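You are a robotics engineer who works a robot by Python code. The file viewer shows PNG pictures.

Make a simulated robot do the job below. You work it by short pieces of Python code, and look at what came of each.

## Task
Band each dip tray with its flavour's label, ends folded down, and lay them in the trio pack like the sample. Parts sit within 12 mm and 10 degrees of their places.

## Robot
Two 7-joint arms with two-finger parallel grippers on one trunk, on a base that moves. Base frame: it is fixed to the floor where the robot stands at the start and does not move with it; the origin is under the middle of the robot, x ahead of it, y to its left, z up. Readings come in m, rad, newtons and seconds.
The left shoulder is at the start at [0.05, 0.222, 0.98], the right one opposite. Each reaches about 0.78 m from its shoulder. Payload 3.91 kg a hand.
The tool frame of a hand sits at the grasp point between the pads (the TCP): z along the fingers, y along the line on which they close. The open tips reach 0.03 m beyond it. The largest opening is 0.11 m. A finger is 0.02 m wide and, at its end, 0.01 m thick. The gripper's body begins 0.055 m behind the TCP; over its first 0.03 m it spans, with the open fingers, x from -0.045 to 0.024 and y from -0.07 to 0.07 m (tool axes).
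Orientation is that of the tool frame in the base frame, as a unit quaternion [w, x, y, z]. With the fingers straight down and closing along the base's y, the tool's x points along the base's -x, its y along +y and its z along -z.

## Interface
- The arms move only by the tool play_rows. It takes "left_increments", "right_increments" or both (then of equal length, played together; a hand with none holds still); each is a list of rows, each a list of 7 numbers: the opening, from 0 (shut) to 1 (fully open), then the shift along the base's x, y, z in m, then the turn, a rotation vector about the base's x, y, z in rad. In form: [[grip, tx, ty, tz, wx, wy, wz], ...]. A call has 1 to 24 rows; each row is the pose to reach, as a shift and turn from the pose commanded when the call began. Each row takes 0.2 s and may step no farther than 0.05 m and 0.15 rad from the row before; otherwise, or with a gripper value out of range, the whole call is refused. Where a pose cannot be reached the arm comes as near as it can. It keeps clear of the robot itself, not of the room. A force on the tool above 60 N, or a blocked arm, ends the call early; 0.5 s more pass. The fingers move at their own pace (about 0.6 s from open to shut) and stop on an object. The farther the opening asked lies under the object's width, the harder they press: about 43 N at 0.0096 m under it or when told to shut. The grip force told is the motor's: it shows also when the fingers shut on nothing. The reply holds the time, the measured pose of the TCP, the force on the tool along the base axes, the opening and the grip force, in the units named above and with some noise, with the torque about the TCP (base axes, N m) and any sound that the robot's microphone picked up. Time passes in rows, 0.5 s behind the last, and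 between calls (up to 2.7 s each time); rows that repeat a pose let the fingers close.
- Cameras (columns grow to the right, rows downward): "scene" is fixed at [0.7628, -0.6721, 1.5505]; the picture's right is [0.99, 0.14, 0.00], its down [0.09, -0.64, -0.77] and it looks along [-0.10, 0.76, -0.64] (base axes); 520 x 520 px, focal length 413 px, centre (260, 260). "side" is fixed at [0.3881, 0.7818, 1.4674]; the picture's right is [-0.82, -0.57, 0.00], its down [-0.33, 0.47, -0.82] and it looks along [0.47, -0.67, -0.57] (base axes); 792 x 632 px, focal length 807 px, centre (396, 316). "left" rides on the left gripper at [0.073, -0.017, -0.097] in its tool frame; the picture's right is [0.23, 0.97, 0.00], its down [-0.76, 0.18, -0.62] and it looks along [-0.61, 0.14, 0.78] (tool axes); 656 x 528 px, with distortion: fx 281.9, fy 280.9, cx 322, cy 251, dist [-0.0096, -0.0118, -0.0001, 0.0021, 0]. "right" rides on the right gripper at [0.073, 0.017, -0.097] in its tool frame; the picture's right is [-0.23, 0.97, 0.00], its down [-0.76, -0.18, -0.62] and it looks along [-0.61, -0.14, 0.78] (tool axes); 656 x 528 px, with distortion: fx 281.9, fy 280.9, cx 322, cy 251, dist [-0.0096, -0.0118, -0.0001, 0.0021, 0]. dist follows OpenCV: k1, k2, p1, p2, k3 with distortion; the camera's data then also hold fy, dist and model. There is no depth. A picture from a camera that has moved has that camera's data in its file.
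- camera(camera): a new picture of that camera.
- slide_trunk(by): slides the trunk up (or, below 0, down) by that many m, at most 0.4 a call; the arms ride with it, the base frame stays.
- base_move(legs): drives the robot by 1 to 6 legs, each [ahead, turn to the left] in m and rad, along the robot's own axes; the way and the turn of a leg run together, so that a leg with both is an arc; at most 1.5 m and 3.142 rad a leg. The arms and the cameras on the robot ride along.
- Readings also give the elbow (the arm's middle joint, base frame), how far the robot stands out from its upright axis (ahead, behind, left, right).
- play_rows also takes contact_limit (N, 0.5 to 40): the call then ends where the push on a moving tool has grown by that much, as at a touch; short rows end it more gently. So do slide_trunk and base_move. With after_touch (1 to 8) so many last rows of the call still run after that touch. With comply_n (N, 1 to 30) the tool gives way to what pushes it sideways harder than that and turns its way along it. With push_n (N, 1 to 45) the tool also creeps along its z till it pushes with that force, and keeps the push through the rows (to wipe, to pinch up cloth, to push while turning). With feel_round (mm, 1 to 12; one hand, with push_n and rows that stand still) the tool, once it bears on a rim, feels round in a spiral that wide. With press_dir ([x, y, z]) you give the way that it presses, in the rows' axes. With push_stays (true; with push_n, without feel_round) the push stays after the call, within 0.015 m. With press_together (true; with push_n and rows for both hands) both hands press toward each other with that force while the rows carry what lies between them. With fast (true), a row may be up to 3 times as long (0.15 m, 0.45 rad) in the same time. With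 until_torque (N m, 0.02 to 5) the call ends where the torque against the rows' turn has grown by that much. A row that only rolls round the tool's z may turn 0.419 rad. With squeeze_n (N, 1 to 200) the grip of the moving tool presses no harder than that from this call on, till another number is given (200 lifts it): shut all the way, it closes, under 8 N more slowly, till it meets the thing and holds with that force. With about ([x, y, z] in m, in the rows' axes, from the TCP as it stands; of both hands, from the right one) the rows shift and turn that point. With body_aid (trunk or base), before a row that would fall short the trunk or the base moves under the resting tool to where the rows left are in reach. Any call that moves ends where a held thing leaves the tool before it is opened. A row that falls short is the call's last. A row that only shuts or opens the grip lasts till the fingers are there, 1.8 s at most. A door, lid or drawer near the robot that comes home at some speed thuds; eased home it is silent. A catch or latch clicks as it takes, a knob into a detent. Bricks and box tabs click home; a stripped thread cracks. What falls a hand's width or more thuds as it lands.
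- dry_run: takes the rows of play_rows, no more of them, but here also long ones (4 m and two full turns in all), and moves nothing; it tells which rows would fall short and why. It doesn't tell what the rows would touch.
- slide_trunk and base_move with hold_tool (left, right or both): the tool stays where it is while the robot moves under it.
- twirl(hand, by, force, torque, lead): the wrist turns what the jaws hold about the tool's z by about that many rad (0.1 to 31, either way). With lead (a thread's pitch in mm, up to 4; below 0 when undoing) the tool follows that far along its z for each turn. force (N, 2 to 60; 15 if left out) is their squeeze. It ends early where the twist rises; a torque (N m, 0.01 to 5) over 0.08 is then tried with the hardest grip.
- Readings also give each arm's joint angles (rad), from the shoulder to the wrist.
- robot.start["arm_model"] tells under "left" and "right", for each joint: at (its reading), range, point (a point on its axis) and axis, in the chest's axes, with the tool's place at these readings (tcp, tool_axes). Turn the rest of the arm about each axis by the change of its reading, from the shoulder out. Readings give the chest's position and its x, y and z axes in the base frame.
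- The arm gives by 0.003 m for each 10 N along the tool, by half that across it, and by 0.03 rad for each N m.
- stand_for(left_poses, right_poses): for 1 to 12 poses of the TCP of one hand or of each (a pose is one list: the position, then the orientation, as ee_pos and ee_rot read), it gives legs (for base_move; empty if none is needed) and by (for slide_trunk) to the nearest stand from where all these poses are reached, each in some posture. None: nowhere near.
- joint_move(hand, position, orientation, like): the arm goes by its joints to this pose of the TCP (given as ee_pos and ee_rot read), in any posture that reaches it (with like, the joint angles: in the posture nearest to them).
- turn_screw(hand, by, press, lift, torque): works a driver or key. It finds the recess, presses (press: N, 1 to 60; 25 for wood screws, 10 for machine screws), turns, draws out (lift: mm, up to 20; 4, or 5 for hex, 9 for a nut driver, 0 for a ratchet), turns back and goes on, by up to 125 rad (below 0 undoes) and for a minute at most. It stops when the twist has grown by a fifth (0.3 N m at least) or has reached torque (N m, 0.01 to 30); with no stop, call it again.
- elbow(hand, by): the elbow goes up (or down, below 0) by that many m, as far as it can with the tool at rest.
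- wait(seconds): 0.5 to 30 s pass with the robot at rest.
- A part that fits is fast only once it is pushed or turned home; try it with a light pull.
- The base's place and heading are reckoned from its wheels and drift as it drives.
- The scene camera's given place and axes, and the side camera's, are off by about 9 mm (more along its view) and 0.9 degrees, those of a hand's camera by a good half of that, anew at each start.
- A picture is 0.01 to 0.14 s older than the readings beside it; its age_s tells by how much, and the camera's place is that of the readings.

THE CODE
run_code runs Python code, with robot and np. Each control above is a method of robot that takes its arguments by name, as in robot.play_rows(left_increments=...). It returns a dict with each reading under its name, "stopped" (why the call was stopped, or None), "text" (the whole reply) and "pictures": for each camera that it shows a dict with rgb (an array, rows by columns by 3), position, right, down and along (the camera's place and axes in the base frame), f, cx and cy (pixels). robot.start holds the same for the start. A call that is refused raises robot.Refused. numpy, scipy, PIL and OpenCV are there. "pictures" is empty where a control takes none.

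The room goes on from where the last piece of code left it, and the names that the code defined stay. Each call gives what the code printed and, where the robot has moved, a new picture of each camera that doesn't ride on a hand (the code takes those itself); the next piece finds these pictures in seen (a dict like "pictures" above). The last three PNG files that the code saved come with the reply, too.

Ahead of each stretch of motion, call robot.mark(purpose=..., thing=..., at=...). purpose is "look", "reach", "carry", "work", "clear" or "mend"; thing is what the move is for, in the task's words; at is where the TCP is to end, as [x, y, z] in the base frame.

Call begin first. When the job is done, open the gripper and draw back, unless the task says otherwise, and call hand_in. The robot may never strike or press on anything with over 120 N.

Request:
begin()

```text
The code runs in /workdir/runs/start0.
clock: 0.0
left_ee_pos: [0.3978, 0.1594, 1.0729]
left_ee_rot: [0.001, -0.001, 1.0, 0.0]
left_force: [-0.6, 0.1, -0.1]
left_wrist_torque: [-0.01, 0.01, 0.03]
left_grip_width: 0.11
left_grasp_force: 0.2
left_joint angles: [2.199, 0.604, -1.487, 1.518, -1.037, 2.011, -2.082]
left_elbow: [0.2557, 0.3743, 1.1313]
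right_ee_pos: [0.3119, -0.1407, 1.1052]
right_ee_rot: [0.0, 0.001, 1.0, 0.0]
right_force: [-1.2, 0.5, -0.1]
right_wrist_torque: [0.01, -0.01, -0.02]
right_grip_width: 0.1099
right_grasp_force: 0.1
right_joint angles: [2.354, 0.63, -1.445, 1.698, -0.803, 2.011, -1.85]
right_elbow: [0.2268, -0.3844, 1.1628]
trunk travel left (down, up): [-0.222, 0.26]
robot x, y, heading: [-0.0035, -0.0015, -0.004]
stands out: [0.443, 0.293, 0.44, 0.445]
chest position: [-0.0003, -0.0, 0.9796]
chest axes: [[1.0, 0.0, 0.0], [0.0, 1.0, 0.0], [0.0, 0.0, 1.0]]
at 0 s; pictures: scene, side
```

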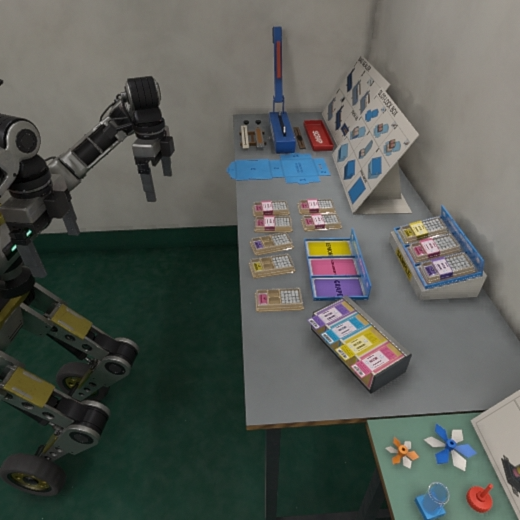

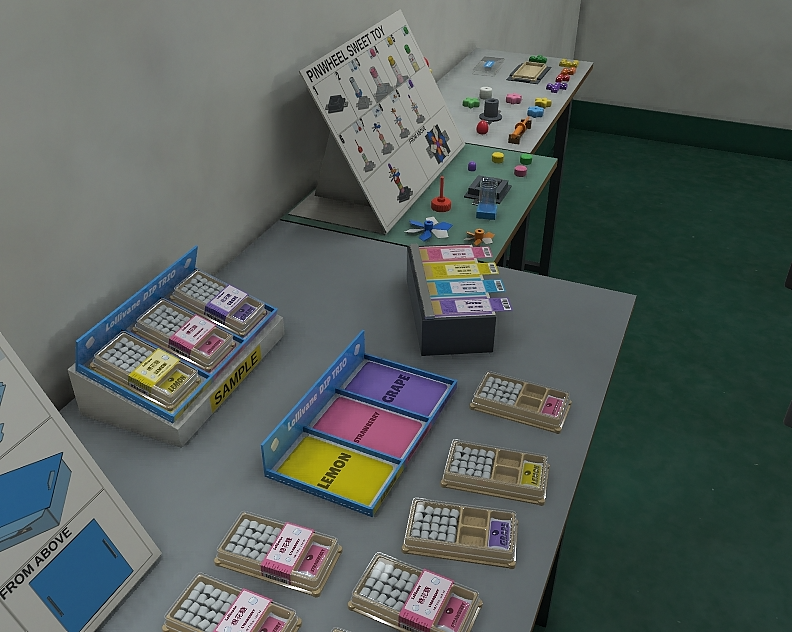

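```python
from PIL import Image
import cv2, json
print(robot.start.keys())
for k,v in robot.start.items():
    if k not in('pictures','text'): print(k, v)
for k,p in robot.start['pictures'].items():
    print(k,{a:b for a,b in p.items() if a!='rgb'})
def crop(img,x0,y0,x1,y1,s,name):
    im=Image.fromarray(np.asarray(img).astype(np.uint8)).crop((x0,y0,x1,y1)).resize((int((x1-x0)*s),int((y1-y0)*s)),Image.BICUBIC); im.save(name)
P=robot.start['pictures']
crop(P['side']['rgb'],380,220,600,450,5,'a.png')
crop(P['side']['rgb'],50,230,310,460,4,'b.png')
crop(P['scene']['rgb'],230,180,500,410,4,'c.png')
```

```text
dict_keys(['stopped', 'text', 'clock', 'left_ee_pos', 'left_ee_rot', 'left_force', 'left_wrist_torque', 'left_grip_width', 'left_grasp_force', 'left_joint angles', 'left_elbow', 'right_ee_pos', 'right_ee_rot', 'right_force', 'right_wrist_torque', 'right_grip_width', 'right_grasp_force', 'right_joint angles', 'right_elbow', 'trunk travel left (down, up)', 'robot x, y, heading', 'stands out', 'chest position', 'chest axes', 'pictures', 'arm_model'])
stopped None
clock 0.0
left_ee_pos [0.3978, 0.1594, 1.0729]
left_ee_rot [0.001, -0.001, 1.0, 0.0]
left_force [-0.6, 0.1, -0.1]
left_wrist_torque [-0.01, 0.01, 0.03]
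left_grip_width 0.11
left_grasp_force 0.2
left_joint angles [2.199, 0.604, -1.487, 1.518, -1.037, 2.011, -2.082]
left_elbow [0.2557, 0.3743, 1.1313]
right_ee_pos [0.3119, -0.1407, 1.1052]
right_ee_rot [0.0, 0.001, 1.0, 0.0]
right_force [-1.2, 0.5, -0.1]
right_wrist_torque [0.01, -0.01, -0.02]
right_grip_width 0.1099
right_grasp_force 0.1
right_joint angles [2.354, 0.63, -1.445, 1.698, -0.803, 2.011, -1.85]
right_elbow [0.2268, -0.3844, 1.1628]
trunk travel left (down, up) [-0.222, 0.26]
robot x, y, heading [-0.0035, -0.0015, -0.004]
stands out [0.443, 0.293, 0.44, 0.445]
chest position [-0.0003, -0.0, 0.9796]
chest axes [[1.0, 0.0, 0.0], [0.0, 1.0, 0.0], [0.0, 0.0, 1.0]]
arm_model {'left': {'at': [2.19911, 0.60458, -1.48685, 1.51791, -1.03603, 2.00992, -2.08235], 'range': [[-1.15192, 2.96706], [-0.40143, 2.56563], [-2.56563, 2.56563], [0.03491, 2.51327], [-2.86234, 2.86234], [-2.00713, 2.00713], [-3.00197, 3.00197]], 'point': [[0.05, 0.1578, 0.0], [0.05, 0.2222, 0.0], [0.1094, 0.273, 0.0432], [0.2563, 0.375, 0.1519], [0.31, 0.3145, 0.2004], [0.3969, 0.1601, 0.2838], [0.3969, 0.1601, 0.2288]], 'axis': [[0.0, -1.0, 0.0], [-0.5878, 0.0, 0.809], [-0.6656, -0.5684, -0.4836], [0.6243, -0.0689, -0.7782], [-0.4436, 0.7886, -0.4258], [0.8714, 0.4906, 0.0007], [-0.0009, 0.0002, 1.0]], 'slides': [False, False, False, False, False, False, False], 'tcp': [0.3971, 0.16, 0.0938], 'tool_axes': [[-1.0, -0.0011, -0.0009], [-0.0011, 1.0, -0.0002], [0.0009, -0.0002, -1.0]]}, 'right': {'at': [2.3541, 0.62989, -1.44461, 1.69768, -0.80215, 2.00992, -1.85075], 'range': [[-1.15192, 2.96706], [-0.40143, 2.56563], [-2.56563, 2.56563], [0.03491, 2.51327], [-2.86234, 2.86234], [-2.00713, 2.00713], [-3.00197, 3.00197]], 'point': [[0.05, -0.1578, 0.0], [0.05, -0.2222, 0.0], [0.1011, -0.2748, 0.0509],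 [0.2269, -0.3815, 0.1797], [0.2621, -0.311, 0.2315], [0.3111, -0.1407, 0.3148], [0.3111, -0.1407, 0.2598]], 'axis': [[0.0, -1.0, 0.0], [0.7056, 0.0, -0.7086], [0.5726, -0.5891, 0.5702], [-0.7526, -0.1017, 0.6506], [0.2502, 0.8698, 0.4253], [-0.961, 0.2764, 0.0001], [0.0, 0.0002, -1.0]], 'slides': [False, False, False, False, False, False, False], 'tcp': [0.3111, -0.1406, 0.1248], 'tool_axes': [[-1.0, 0.0001, 0.0], [0.0001, 1.0, 0.0002], [0.0, 0.0002, -1.0]]}}
scene {'position': array([ 0.7628, -0.6721,  1.5505]), 'right': array([0.9906, 0.1371, 0.    ]), 'down': array([ 0.0882, -0.6373, -0.7655]), 'along': array([-0.1049,  0.7583, -0.6434]), 'f': 413.2, 'cx': 260.0, 'cy': 260.0, 'age_s': 0.085}
right {'position': array([ 0.2385, -0.1245,  1.203 ]), 'right': array([ 0.2268,  0.9739, -0.001 ]), 'down': array([ 0.7623, -0.1768,  0.6227]), 'along': array([ 0.6063, -0.1419, -0.7825]), 'f': 281.9, 'cx': 322.0, 'cy': 251.0, 'fy': 280.9, 'dist': array([-0.0096, -0.0118, -0.0001,  0.0021,  0.    ]), 'model': 'radial', 'age_s': 0.09}
left {'position': array([0.3242, 0.1433, 1.1714]), 'right': array([-0.2298,  0.9733, -0.001 ]), 'down': array([0.7593, 0.1799, 0.6254]), 'along': array([ 0.6089,  0.1429, -0.7803]), 'f': 281.9, 'cx': 322.0, 'cy': 251.0, 'fy': 280.9, 'dist': array([-0.0096, -0.0118, -0.0001,  0.0021,  0.    ]), 'model': 'radial', 'age_s': 0.1}
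side {'position': array([0.3881, 0.7818, 1.4674]), 'right': array([-0.8199, -0.5725,  0.    ]), 'down': array([-0.3266,  0.4677, -0.8213]), 'along': array([ 0.4702, -0.6734, -0.5704]), 'f': 807.1, 'cx': 396.0, 'cy': 316.0, 'age_s': 0.087}
at 0 s; pictures: a.png, b.png, c.png
```

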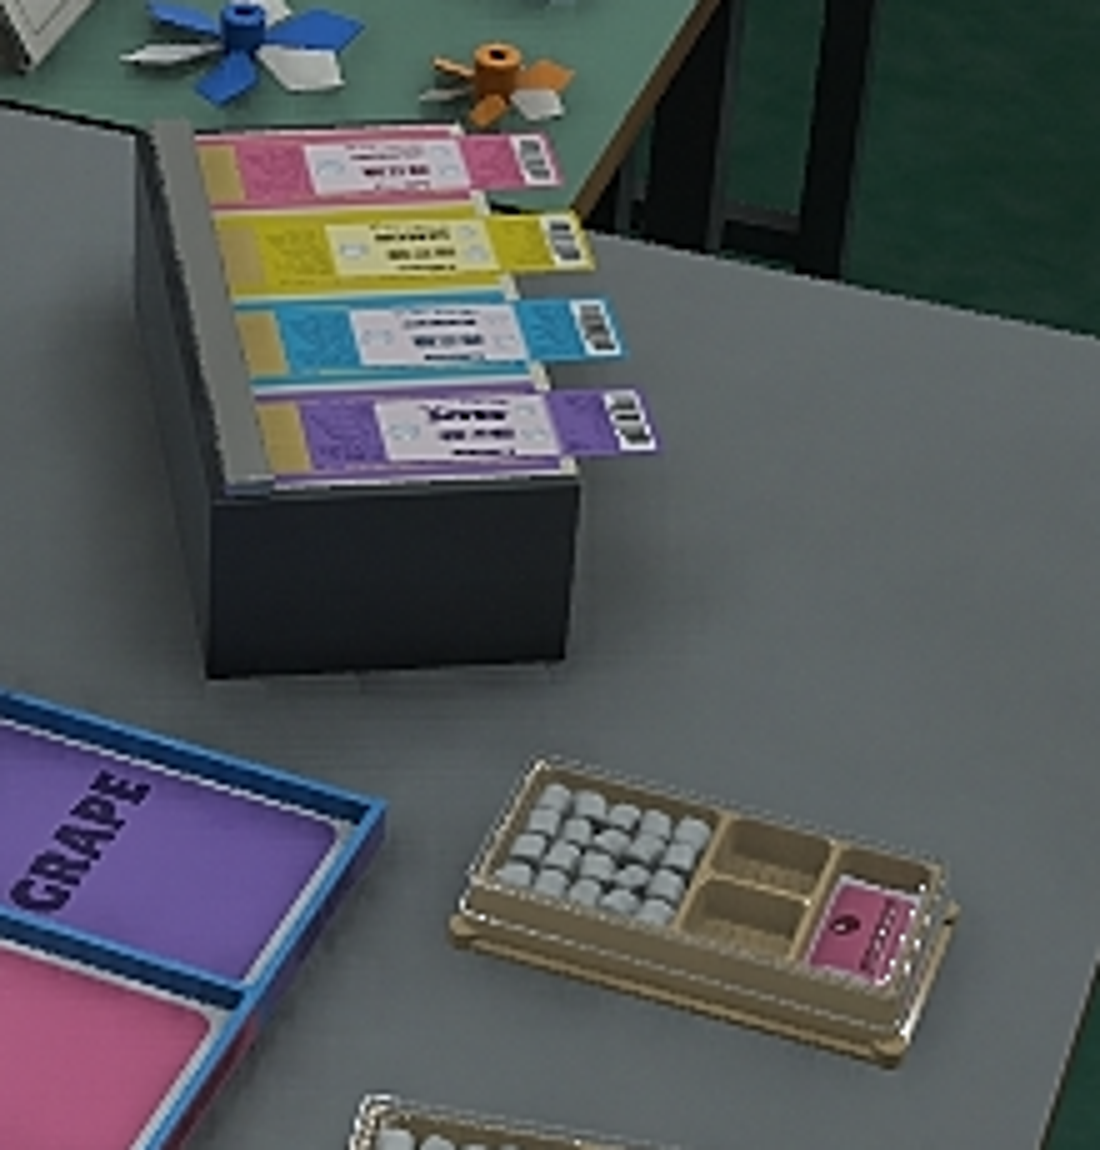

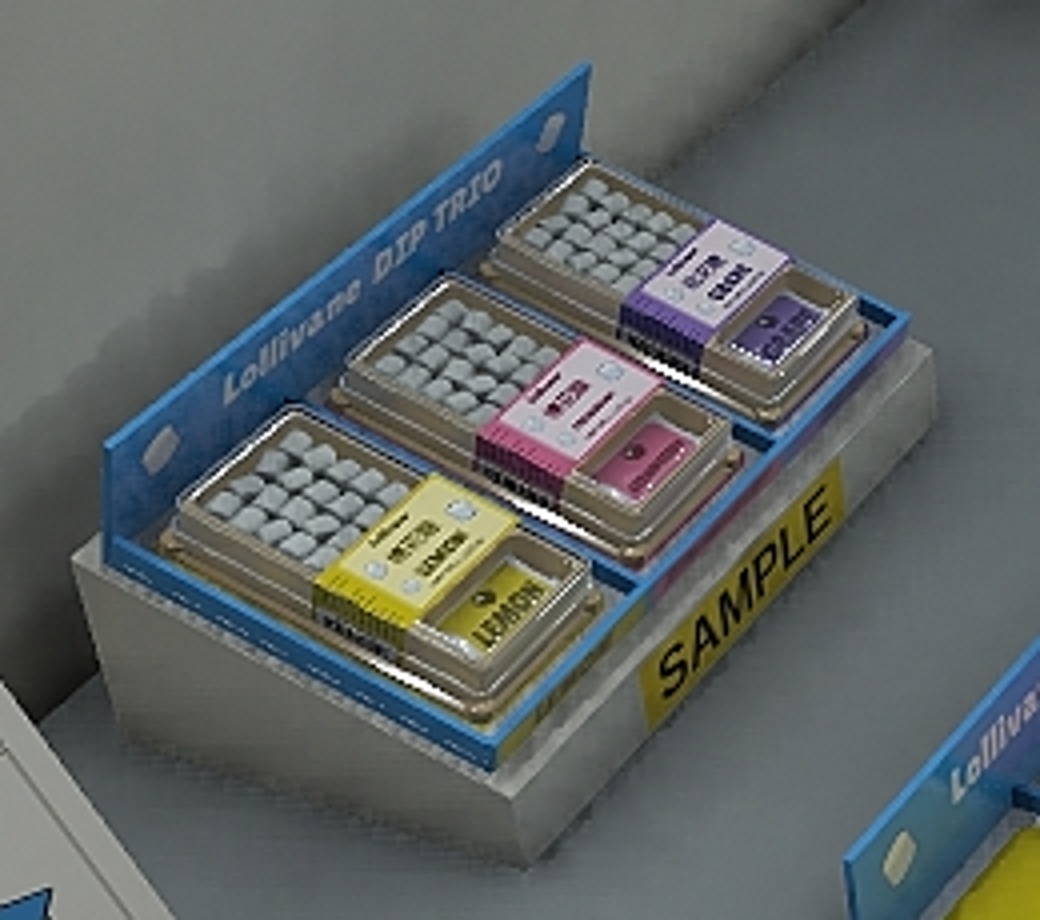

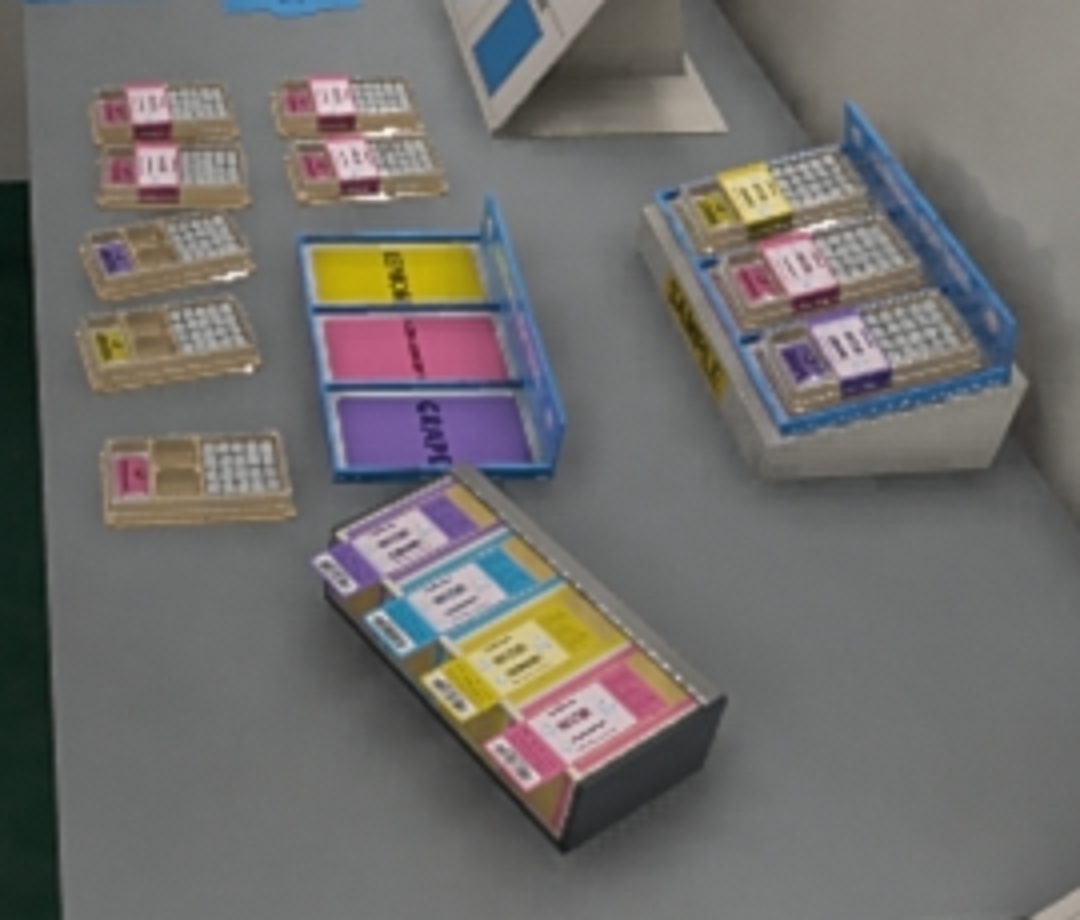

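```python
Image.fromarray(np.hstack([P['left']['rgb'],P['right']['rgb']]).astype(np.uint8)).save('a.png')
def shot(c,n=1):
    rs=[robot.camera(camera=c) for i in range(n)]
    p=dict(rs[0]['pictures'][c]); p['rgb']=np.mean([np.asarray(r['pictures'][c]['rgb']).astype(float) for r in rs],0); p['clock']=rs[-1].get('clock')
    return p
S0=shot('side',8); C0=shot('scene',8)
print(S0['clock'],C0['clock'])
crop(S0['rgb'],150,420,570,632,3,'b.png')
crop(C0['rgb'],210,10,440,230,5,'c.png')
```

```text
None None
at 0 s; pictures: a.png, b.png, c.png
```

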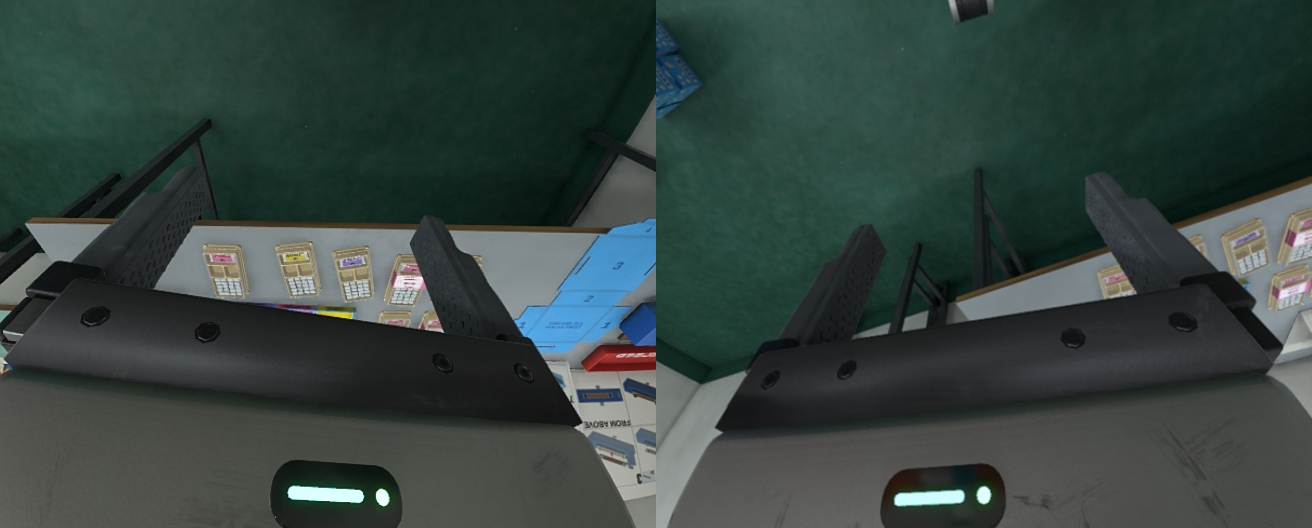

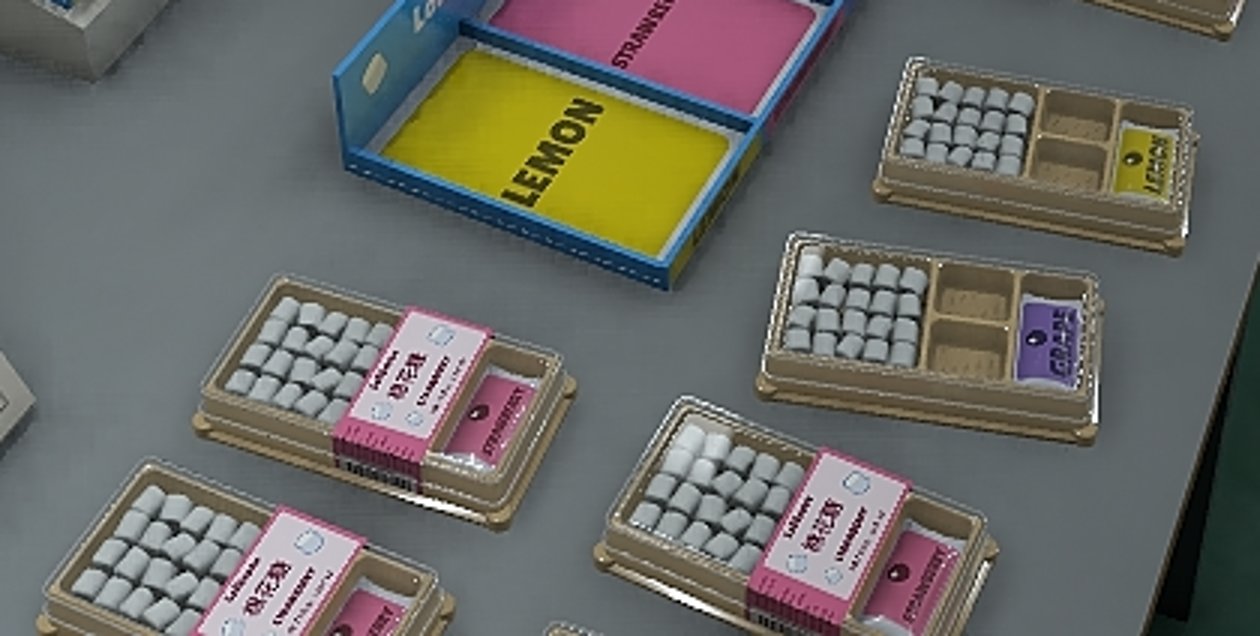

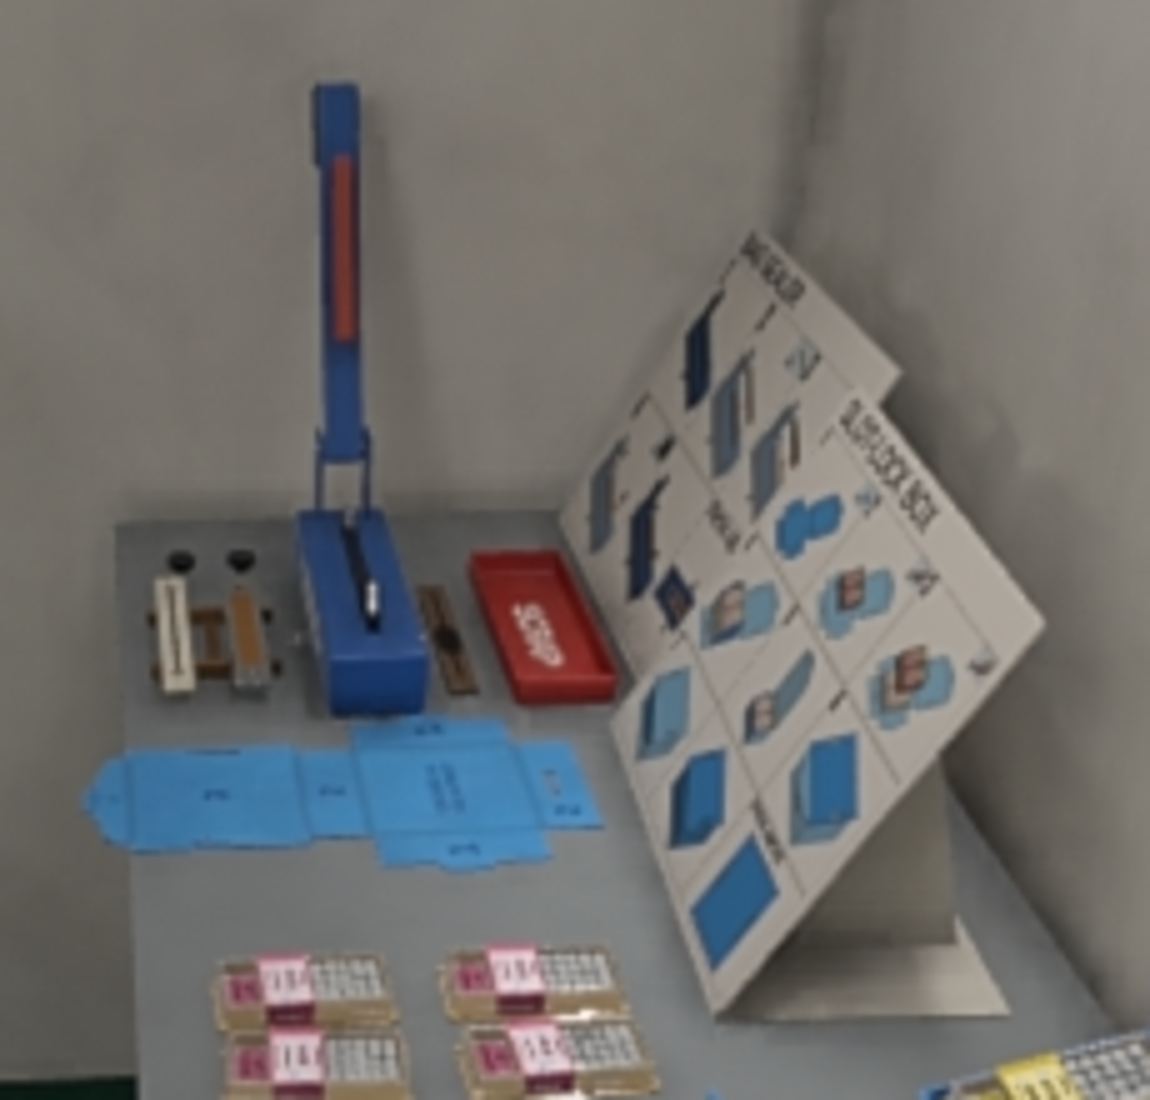

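```python
from PIL import ImageDraw
from scipy.spatial.transform import Rotation as Rot
from scipy.optimize import least_squares
def zoom(p,x0,y0,x1,y1,s,name,step=10,pts=None,lines=None,gain=1.0,grid=True):
    img=np.clip(np.asarray(p['rgb']).astype(float)*gain,0,255).astype(np.uint8)
    im=Image.fromarray(img).crop((x0,y0,x1,y1)).resize((int((x1-x0)*s),int((y1-y0)*s)),Image.BICUBIC)
    d=ImageDraw.Draw(im)
    # pixel coordinates: continuous, pixel i covers [i,i+1)
    if grid:
        for x in range((x0//step+1)*step,x1,step):
            d.line([((x-x0)*s,0),((x-x0)*s,8)],fill=(255,255,0)); d.text(((x-x0)*s-8,9),str(x),fill=(255,255,0))
            for y in range((y0//step+1)*step,y1,step):
                d.point([((x-x0)*s+i,(y-y0)*s+j) for i,j in((0,0),(1,0),(-1,0),(0,1),(0,-1))],fill=(0,255,0))
        for y in range((y0//step+1)*step,y1,step):
            d.line([(0,(y-y0)*s),(8,(y-y0)*s)],fill=(255,255,0)); d.text((10,(y-y0)*s-5),str(y),fill=(255,255,0))
    if pts is not None:
        for u,v in pts:
            X,Y=(u-x0)*s,(v-y0)*s; d.line([(X-5,Y),(X+5,Y)],fill=(255,0,0)); d.line([(X,Y-5),(X,Y+5)],fill=(255,0,0))
    if lines is not None:
        for L in lines:
            d.line([((u-x0)*s,(v-y0)*s) for u,v in L],fill=(255,0,0))
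    im.save(name)
def ray(p,u,v):
    x=(u-p['cx'])/p['f']; y=(v-p['cy'])/p.get('fy',p['f'])
    if 'dist' in p:
        K=np.array([[p['f'],0,p['cx']],[0,p['fy'],p['cy']],[0,0,1]])
        x,y=cv2.undistortPoints(np.array([[[u,v]]],float),K,np.array(p['dist']))[0,0]
    d=np.array(p['right'])*x+np.array(p['down'])*y+np.array(p['along']); return np.array(p['position']),d/np.linalg.norm(d)
def proj(p,X):
    X=np.atleast_2d(X)-np.array(p['position']); z=X@np.array(p['along']); x=X@np.array(p['right'])/z; y=X@np.array(p['down'])/z
    if 'dist' in p:
        k1,k2,p1,p2,k3=p['dist']; r=x*x+y*y; c=1+k1*r+k2*r*r+k3*r**3
        x,y=x*c+2*p1*x*y+p2*(r+2*x*x), y*c+p1*(r+2*y*y)+2*p2*x*y
    return np.c_[p['cx']+p['f']*x,p['cy']+p.get('fy',p['f'])*y]
def onz(p,u,v,z):
    o,d=ray(p,u,v); return o+d*(z-o[2])/d[2]
def tri(*obs):
    A=np.zeros((3,3));b=np.zeros(3);R=[]
    for p,u,v in obs:
        o,d=ray(p,u,v);M=np.eye(3)-np.outer(d,d);A+=M;b+=M@o;R.append((M,o))
    X=np.linalg.solve(A,b); return X,[float(np.linalg.norm(M@(X-o))) for M,o in R]
np.set_printoptions(precision=4,suppress=True,linewidth=150)
zoom(S0,395,235,525,365,9,'a.png',gain=1.3)
zoom(C0,300,288,420,400,10,'b.png',gain=1.3)
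L0=shot('left',6); R0=shot('right',6)
zoom(L0,190,215,440,330,5,'c.png')
```

```text
at 0 s; pictures: a.png, b.png, c.png
```

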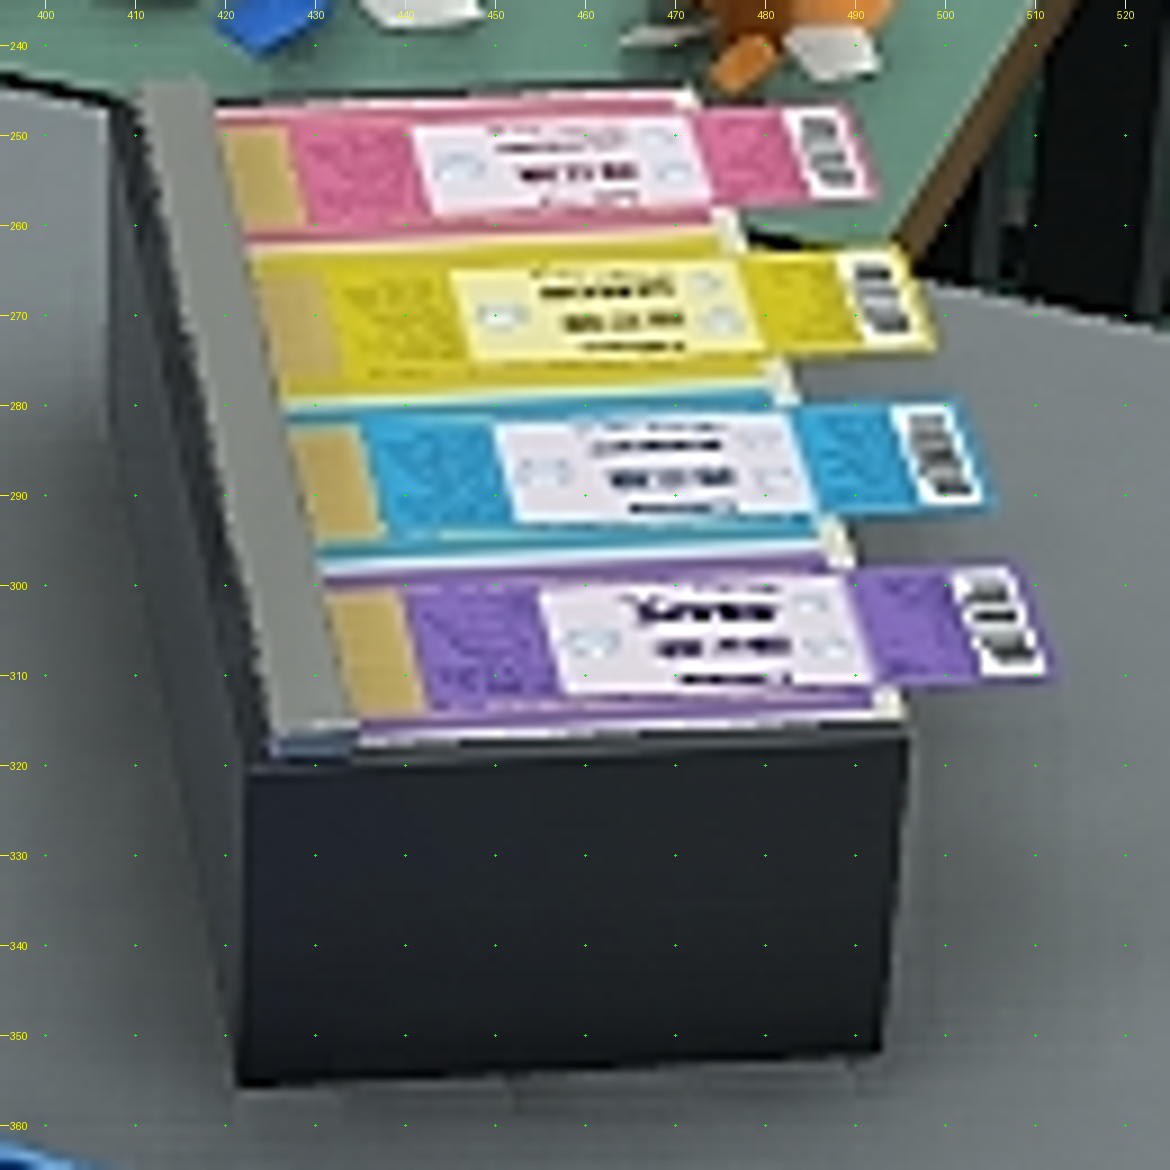

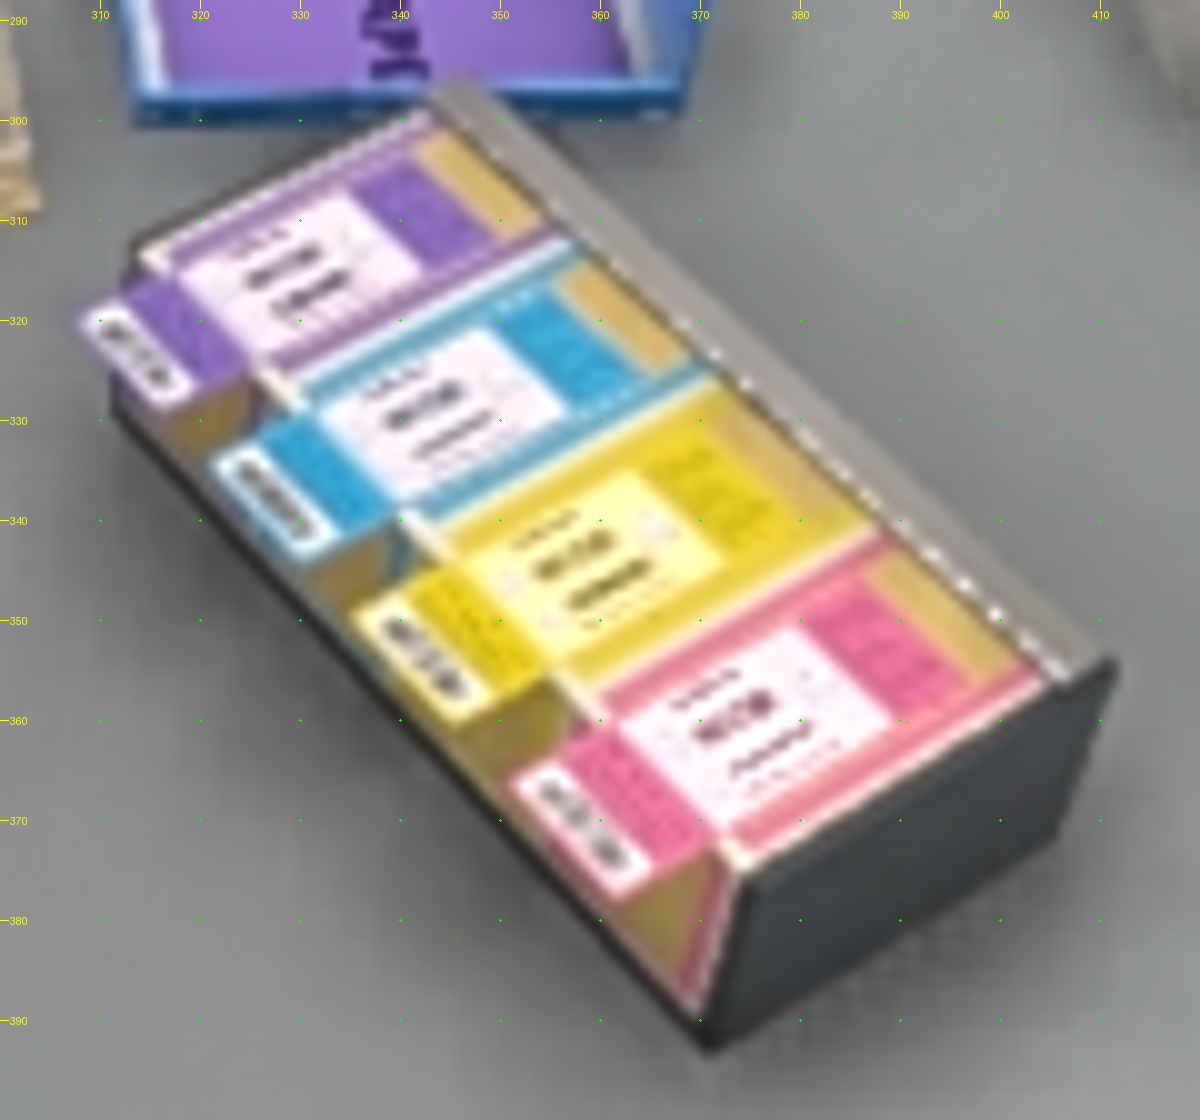

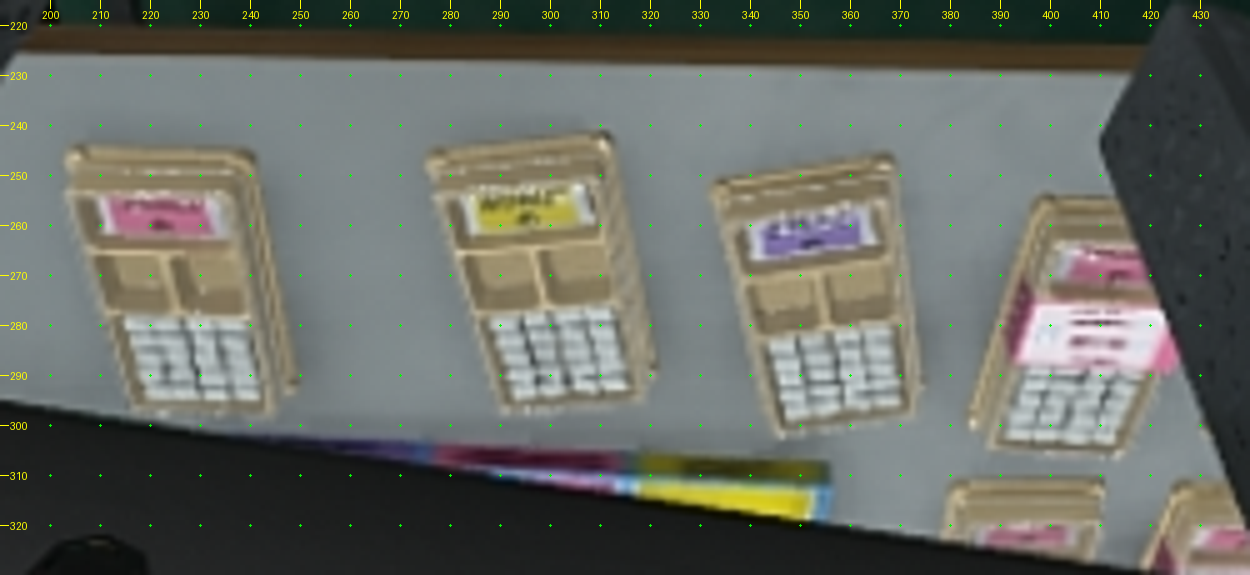

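```python
zoom(S0,390,362,590,577,5.5,'a.png',gain=1.3)
zoom(C0,240,220,380,320,9,'b.png',gain=1.2)
zoom(S0,250,320,470,525,5.5,'c.png',gain=1.3)
```

```text
at 0 s; pictures: a.png, b.png, c.png
```

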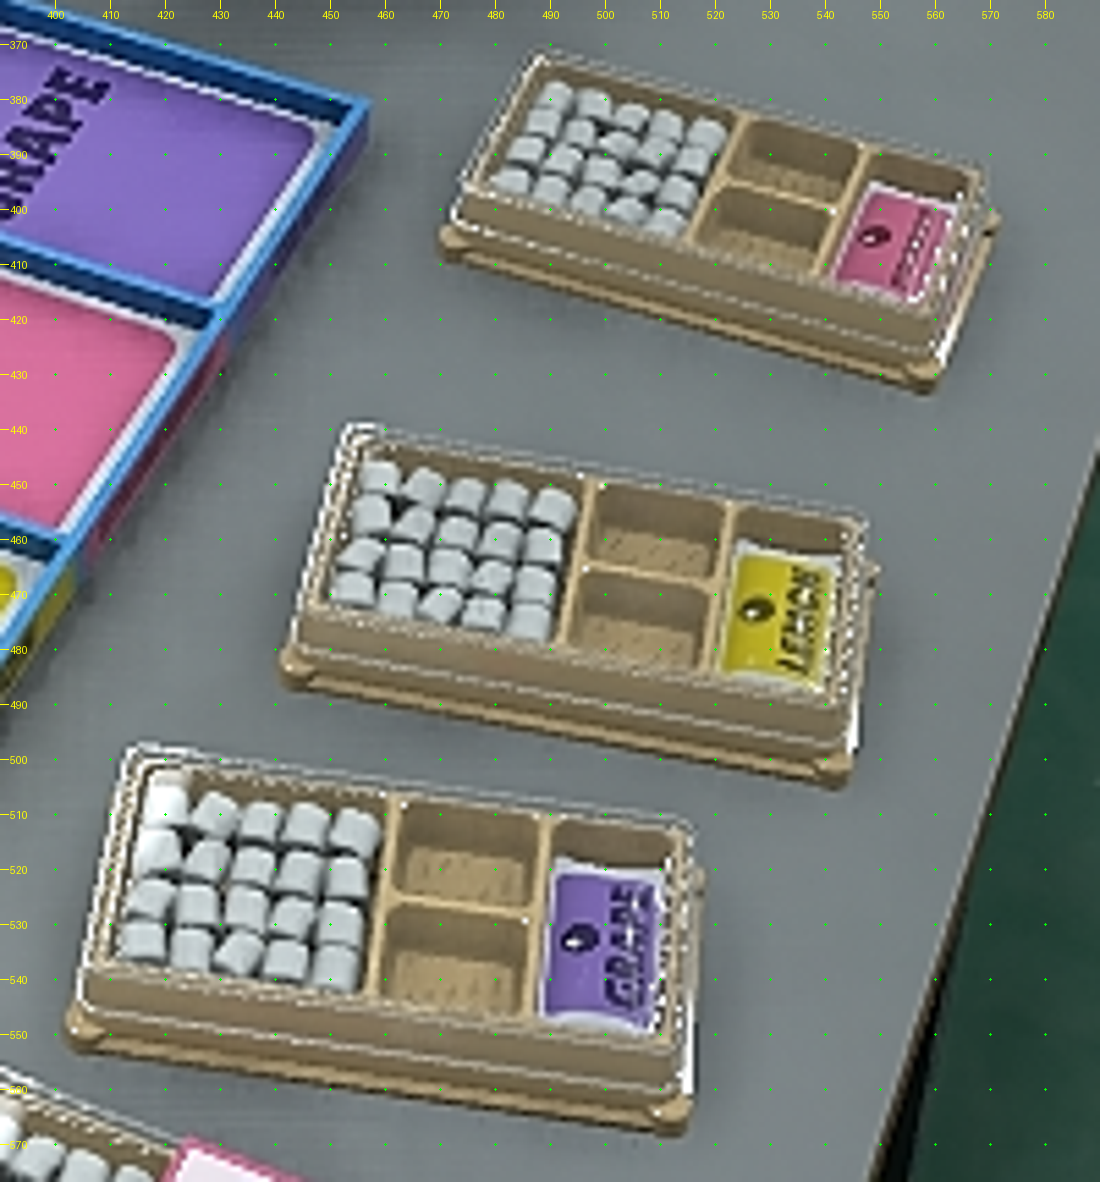

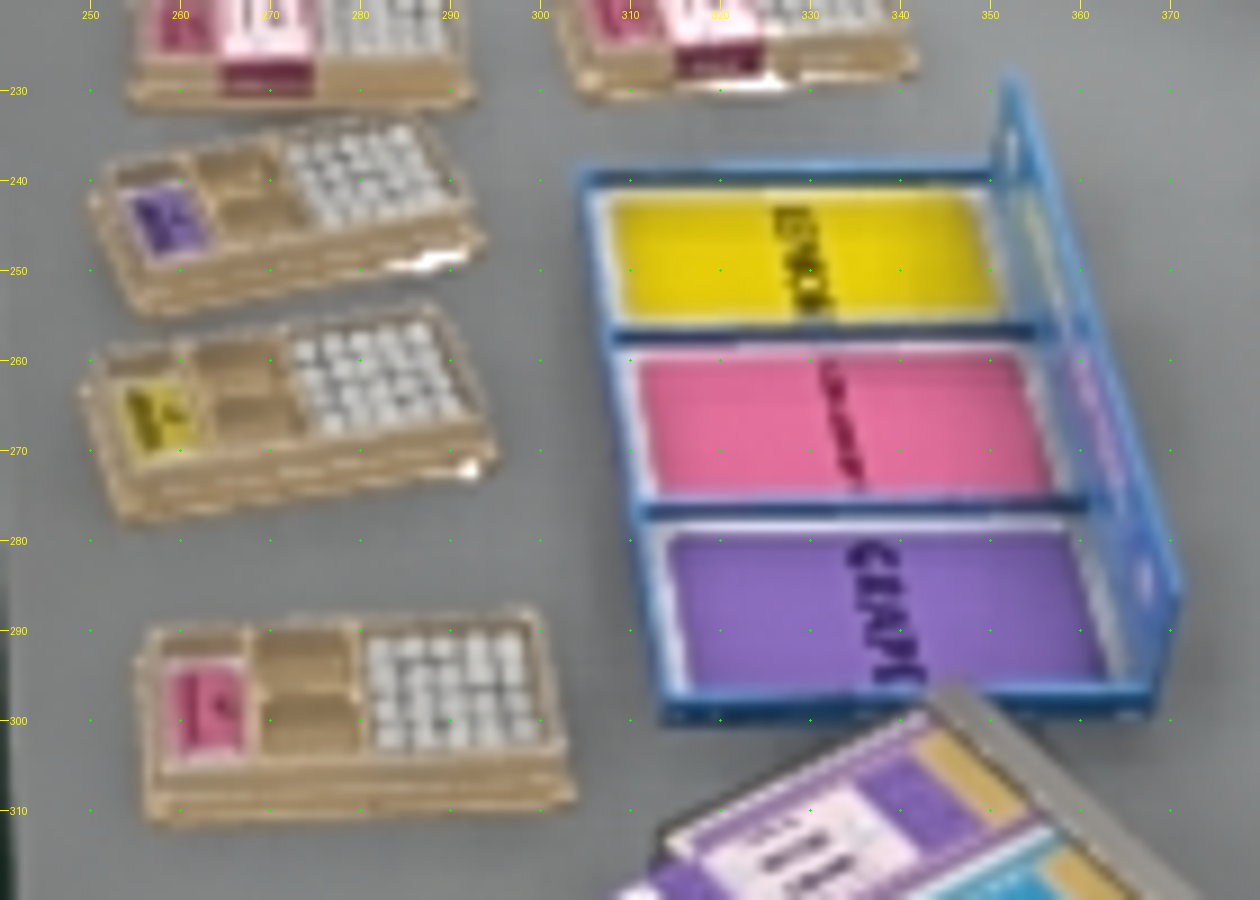

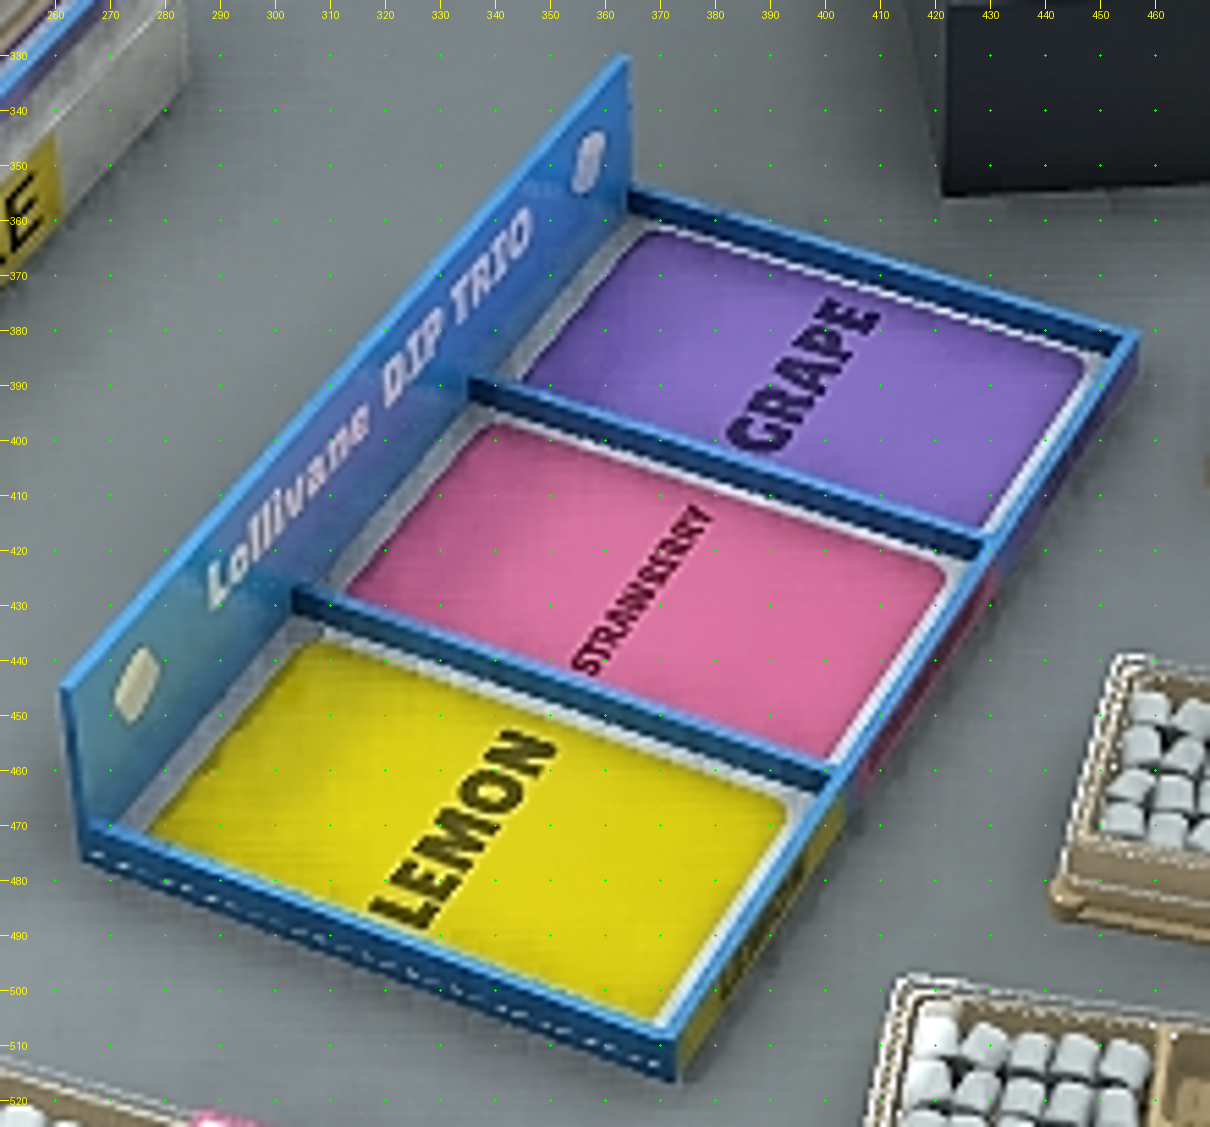

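```python
def zs(x0,y0,s): return lambda X,Y:(x0+X/s,y0+Y/s)
sd=zs(395,235,9); cd=zs(300,288,10); ld=zs(190,215,5); st=zs(390,362,5.5); ct=zs(240,220,9); sp=zs(250,320,5.5)
OBS={
'hdrTopR':{'S':sp(622,56),'C':ct(1178,588)},
'hdrTopL':{'S':sp(66,688),'C':ct(1011,74)},
'packFR':{'S':sp(1140,331),'C':ct(657,697)},
'packFL':{'S':sp(675,1043),'C':ct(577,166)},
'div1':{'S':sp(992,540),'C':ct(635,501)},
'div2':{'S':sp(840,772),'C':ct(605,329)},
'grapeTipL':{'S':sd(1057,676),'C':cd(73,319)},
'grapeTipR':{'S':sd(1015,562),'C':cd(162,417)},
'blueTipL':{'S':sd(995,508),'C':cd(206,461)},
'blueTipR':{'S':sd(955,400),'C':cd(302,567)},
'lemTipL':{'S':sd(938,348),'C':cd(347,614)},
'lemTipR':{'S':sd(899,246),'C':cd(450,727)},
'strTipL':{'S':sd(881,197),'C':cd(502,781)},
'strTipR':{'S':sd(846,104),'C':cd(617,902)},
'grapeW_bl':{'S':sd(565,694),'C':cd(340,190)},
'grapeW_br':{'S':sd(539,590),'C':cd(426,270)},
'strW_bl':{'S':sd(436,215),'C':cd(791,627)},
'strW_br':{'S':sd(412,127),'C':cd(893,722)},
'dispFRtop':{'S':sd(692,88),'C':cd(745,875)},
'dispFLtop':{'S':sd(907,722),'C':cd(135,253)},
'sT1':{'S':st(717,181),'C':ct(362,689),'L':ld(179,317)},
'sT2':{'S':st(838,210),'C':ct(250,692),'L':ld(163,251)},
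'lT1':{'S':st(577,563),'C':ct(295,388),'L':ld(546,310)},
'lT2':{'S':st(716,586),'C':ct(200,400),'L':ld(535,247)},
'gT1':{'S':st(383,895),'C':ct(293,185),'L':ld(827,332)},
'gT2':{'S':st(537,914),'C':ct(203,199),'L':ld(818,272)},
'sDrop':{'S':st(874,236),'C':ct(224,709),'L':ld(162,224)},
'lDrop':{'S':st(757,609),'C':ct(171,415),'L':ld(528,217)},
'gDrop':{'S':st(579,938),'C':ct(179,217),'L':ld(812,243)},
}
CAM={'S':S0,'C':C0,'L':L0}
for k,o in OBS.items():
    X,e=tri(*[(CAM[c],*uv) for c,uv in o.items()]); print(k,X,np.array(e))
```

```text
hdrTopR [0.9266 0.0963 0.8444] [0.0065 0.0065]
hdrTopL [0.8888 0.3338 0.8442] [0.007 0.007]
packFR [0.7901 0.075  0.8066] [0.0045 0.0045]
packFL [0.7521 0.3144 0.8087] [0.0067 0.0067]
div1 [0.7798 0.1558 0.8065] [0.0051 0.0051]
div2 [0.7668 0.2343 0.8069] [0.0053 0.0053]
grapeTipL [ 0.7783 -0.0445  0.8536] [0.0044 0.0044]
grapeTipR [ 0.7989 -0.0696  0.8527] [0.0045 0.0045]
blueTipL [ 0.8087 -0.081   0.853 ] [0.0046 0.0046]
blueTipR [ 0.8296 -0.1064  0.8522] [0.0045 0.0045]
lemTipL [ 0.839  -0.1179  0.8528] [0.0045 0.0045]
lemTipR [ 0.86   -0.1431  0.8522] [0.0043 0.0043]
strTipL [ 0.87   -0.1551  0.8524] [0.0043 0.0043]
strTipR [ 0.8913 -0.1803  0.8516] [0.0047 0.0047]
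grapeW_bl [0.8367 0.002  0.8543] [0.0051 0.0051]
grapeW_br [ 0.8555 -0.0203  0.8539] [0.0056 0.0056]
strW_bl [ 0.9295 -0.1091  0.8522] [0.0055 0.0055]
strW_br [ 0.948  -0.1309  0.8526] [0.0055 0.0055]
dispFRtop [ 0.9162 -0.1707  0.8514] [0.0051 0.0051]
dispFLtop [ 0.7913 -0.0221  0.8528] [0.0044 0.0044]
sT1 [0.7072 0.059  0.8118] [0.0044 0.0063 0.0027]
sT2 [0.6776 0.0533 0.8121] [0.0022 0.0054 0.0037]
lT1 [0.6739 0.1849 0.8121] [0.0044 0.0063 0.0023]
lT2 [0.6462 0.1755 0.8124] [0.0035 0.0059 0.0028]
gT1 [0.661  0.284  0.8135] [0.0049 0.0071 0.0026]
gT2 [0.6337 0.2721 0.8142] [0.004  0.0065 0.003 ]
sDrop [0.67   0.0511 0.8068] [0.0029 0.0059 0.0034]
lDrop [0.6378 0.1719 0.8079] [0.0031 0.0061 0.0034]
gDrop [0.6263 0.2683 0.8087] [0.0038 0.0067 0.0033]
at 0 s; pictures: none, as the robot has not moved
```

```python
zoom(C0,0,60,320,520,2.5,'a.png',step=20,gain=1.5)
zoom(L0,0,90,330,330,4,'b.png',step=20,gain=1.8)
zoom(R0,100,140,656,380,2.4,'c.png',step=20,gain=1.8)
```

```text
at 0 s; pictures: a.png, b.png, c.png
```

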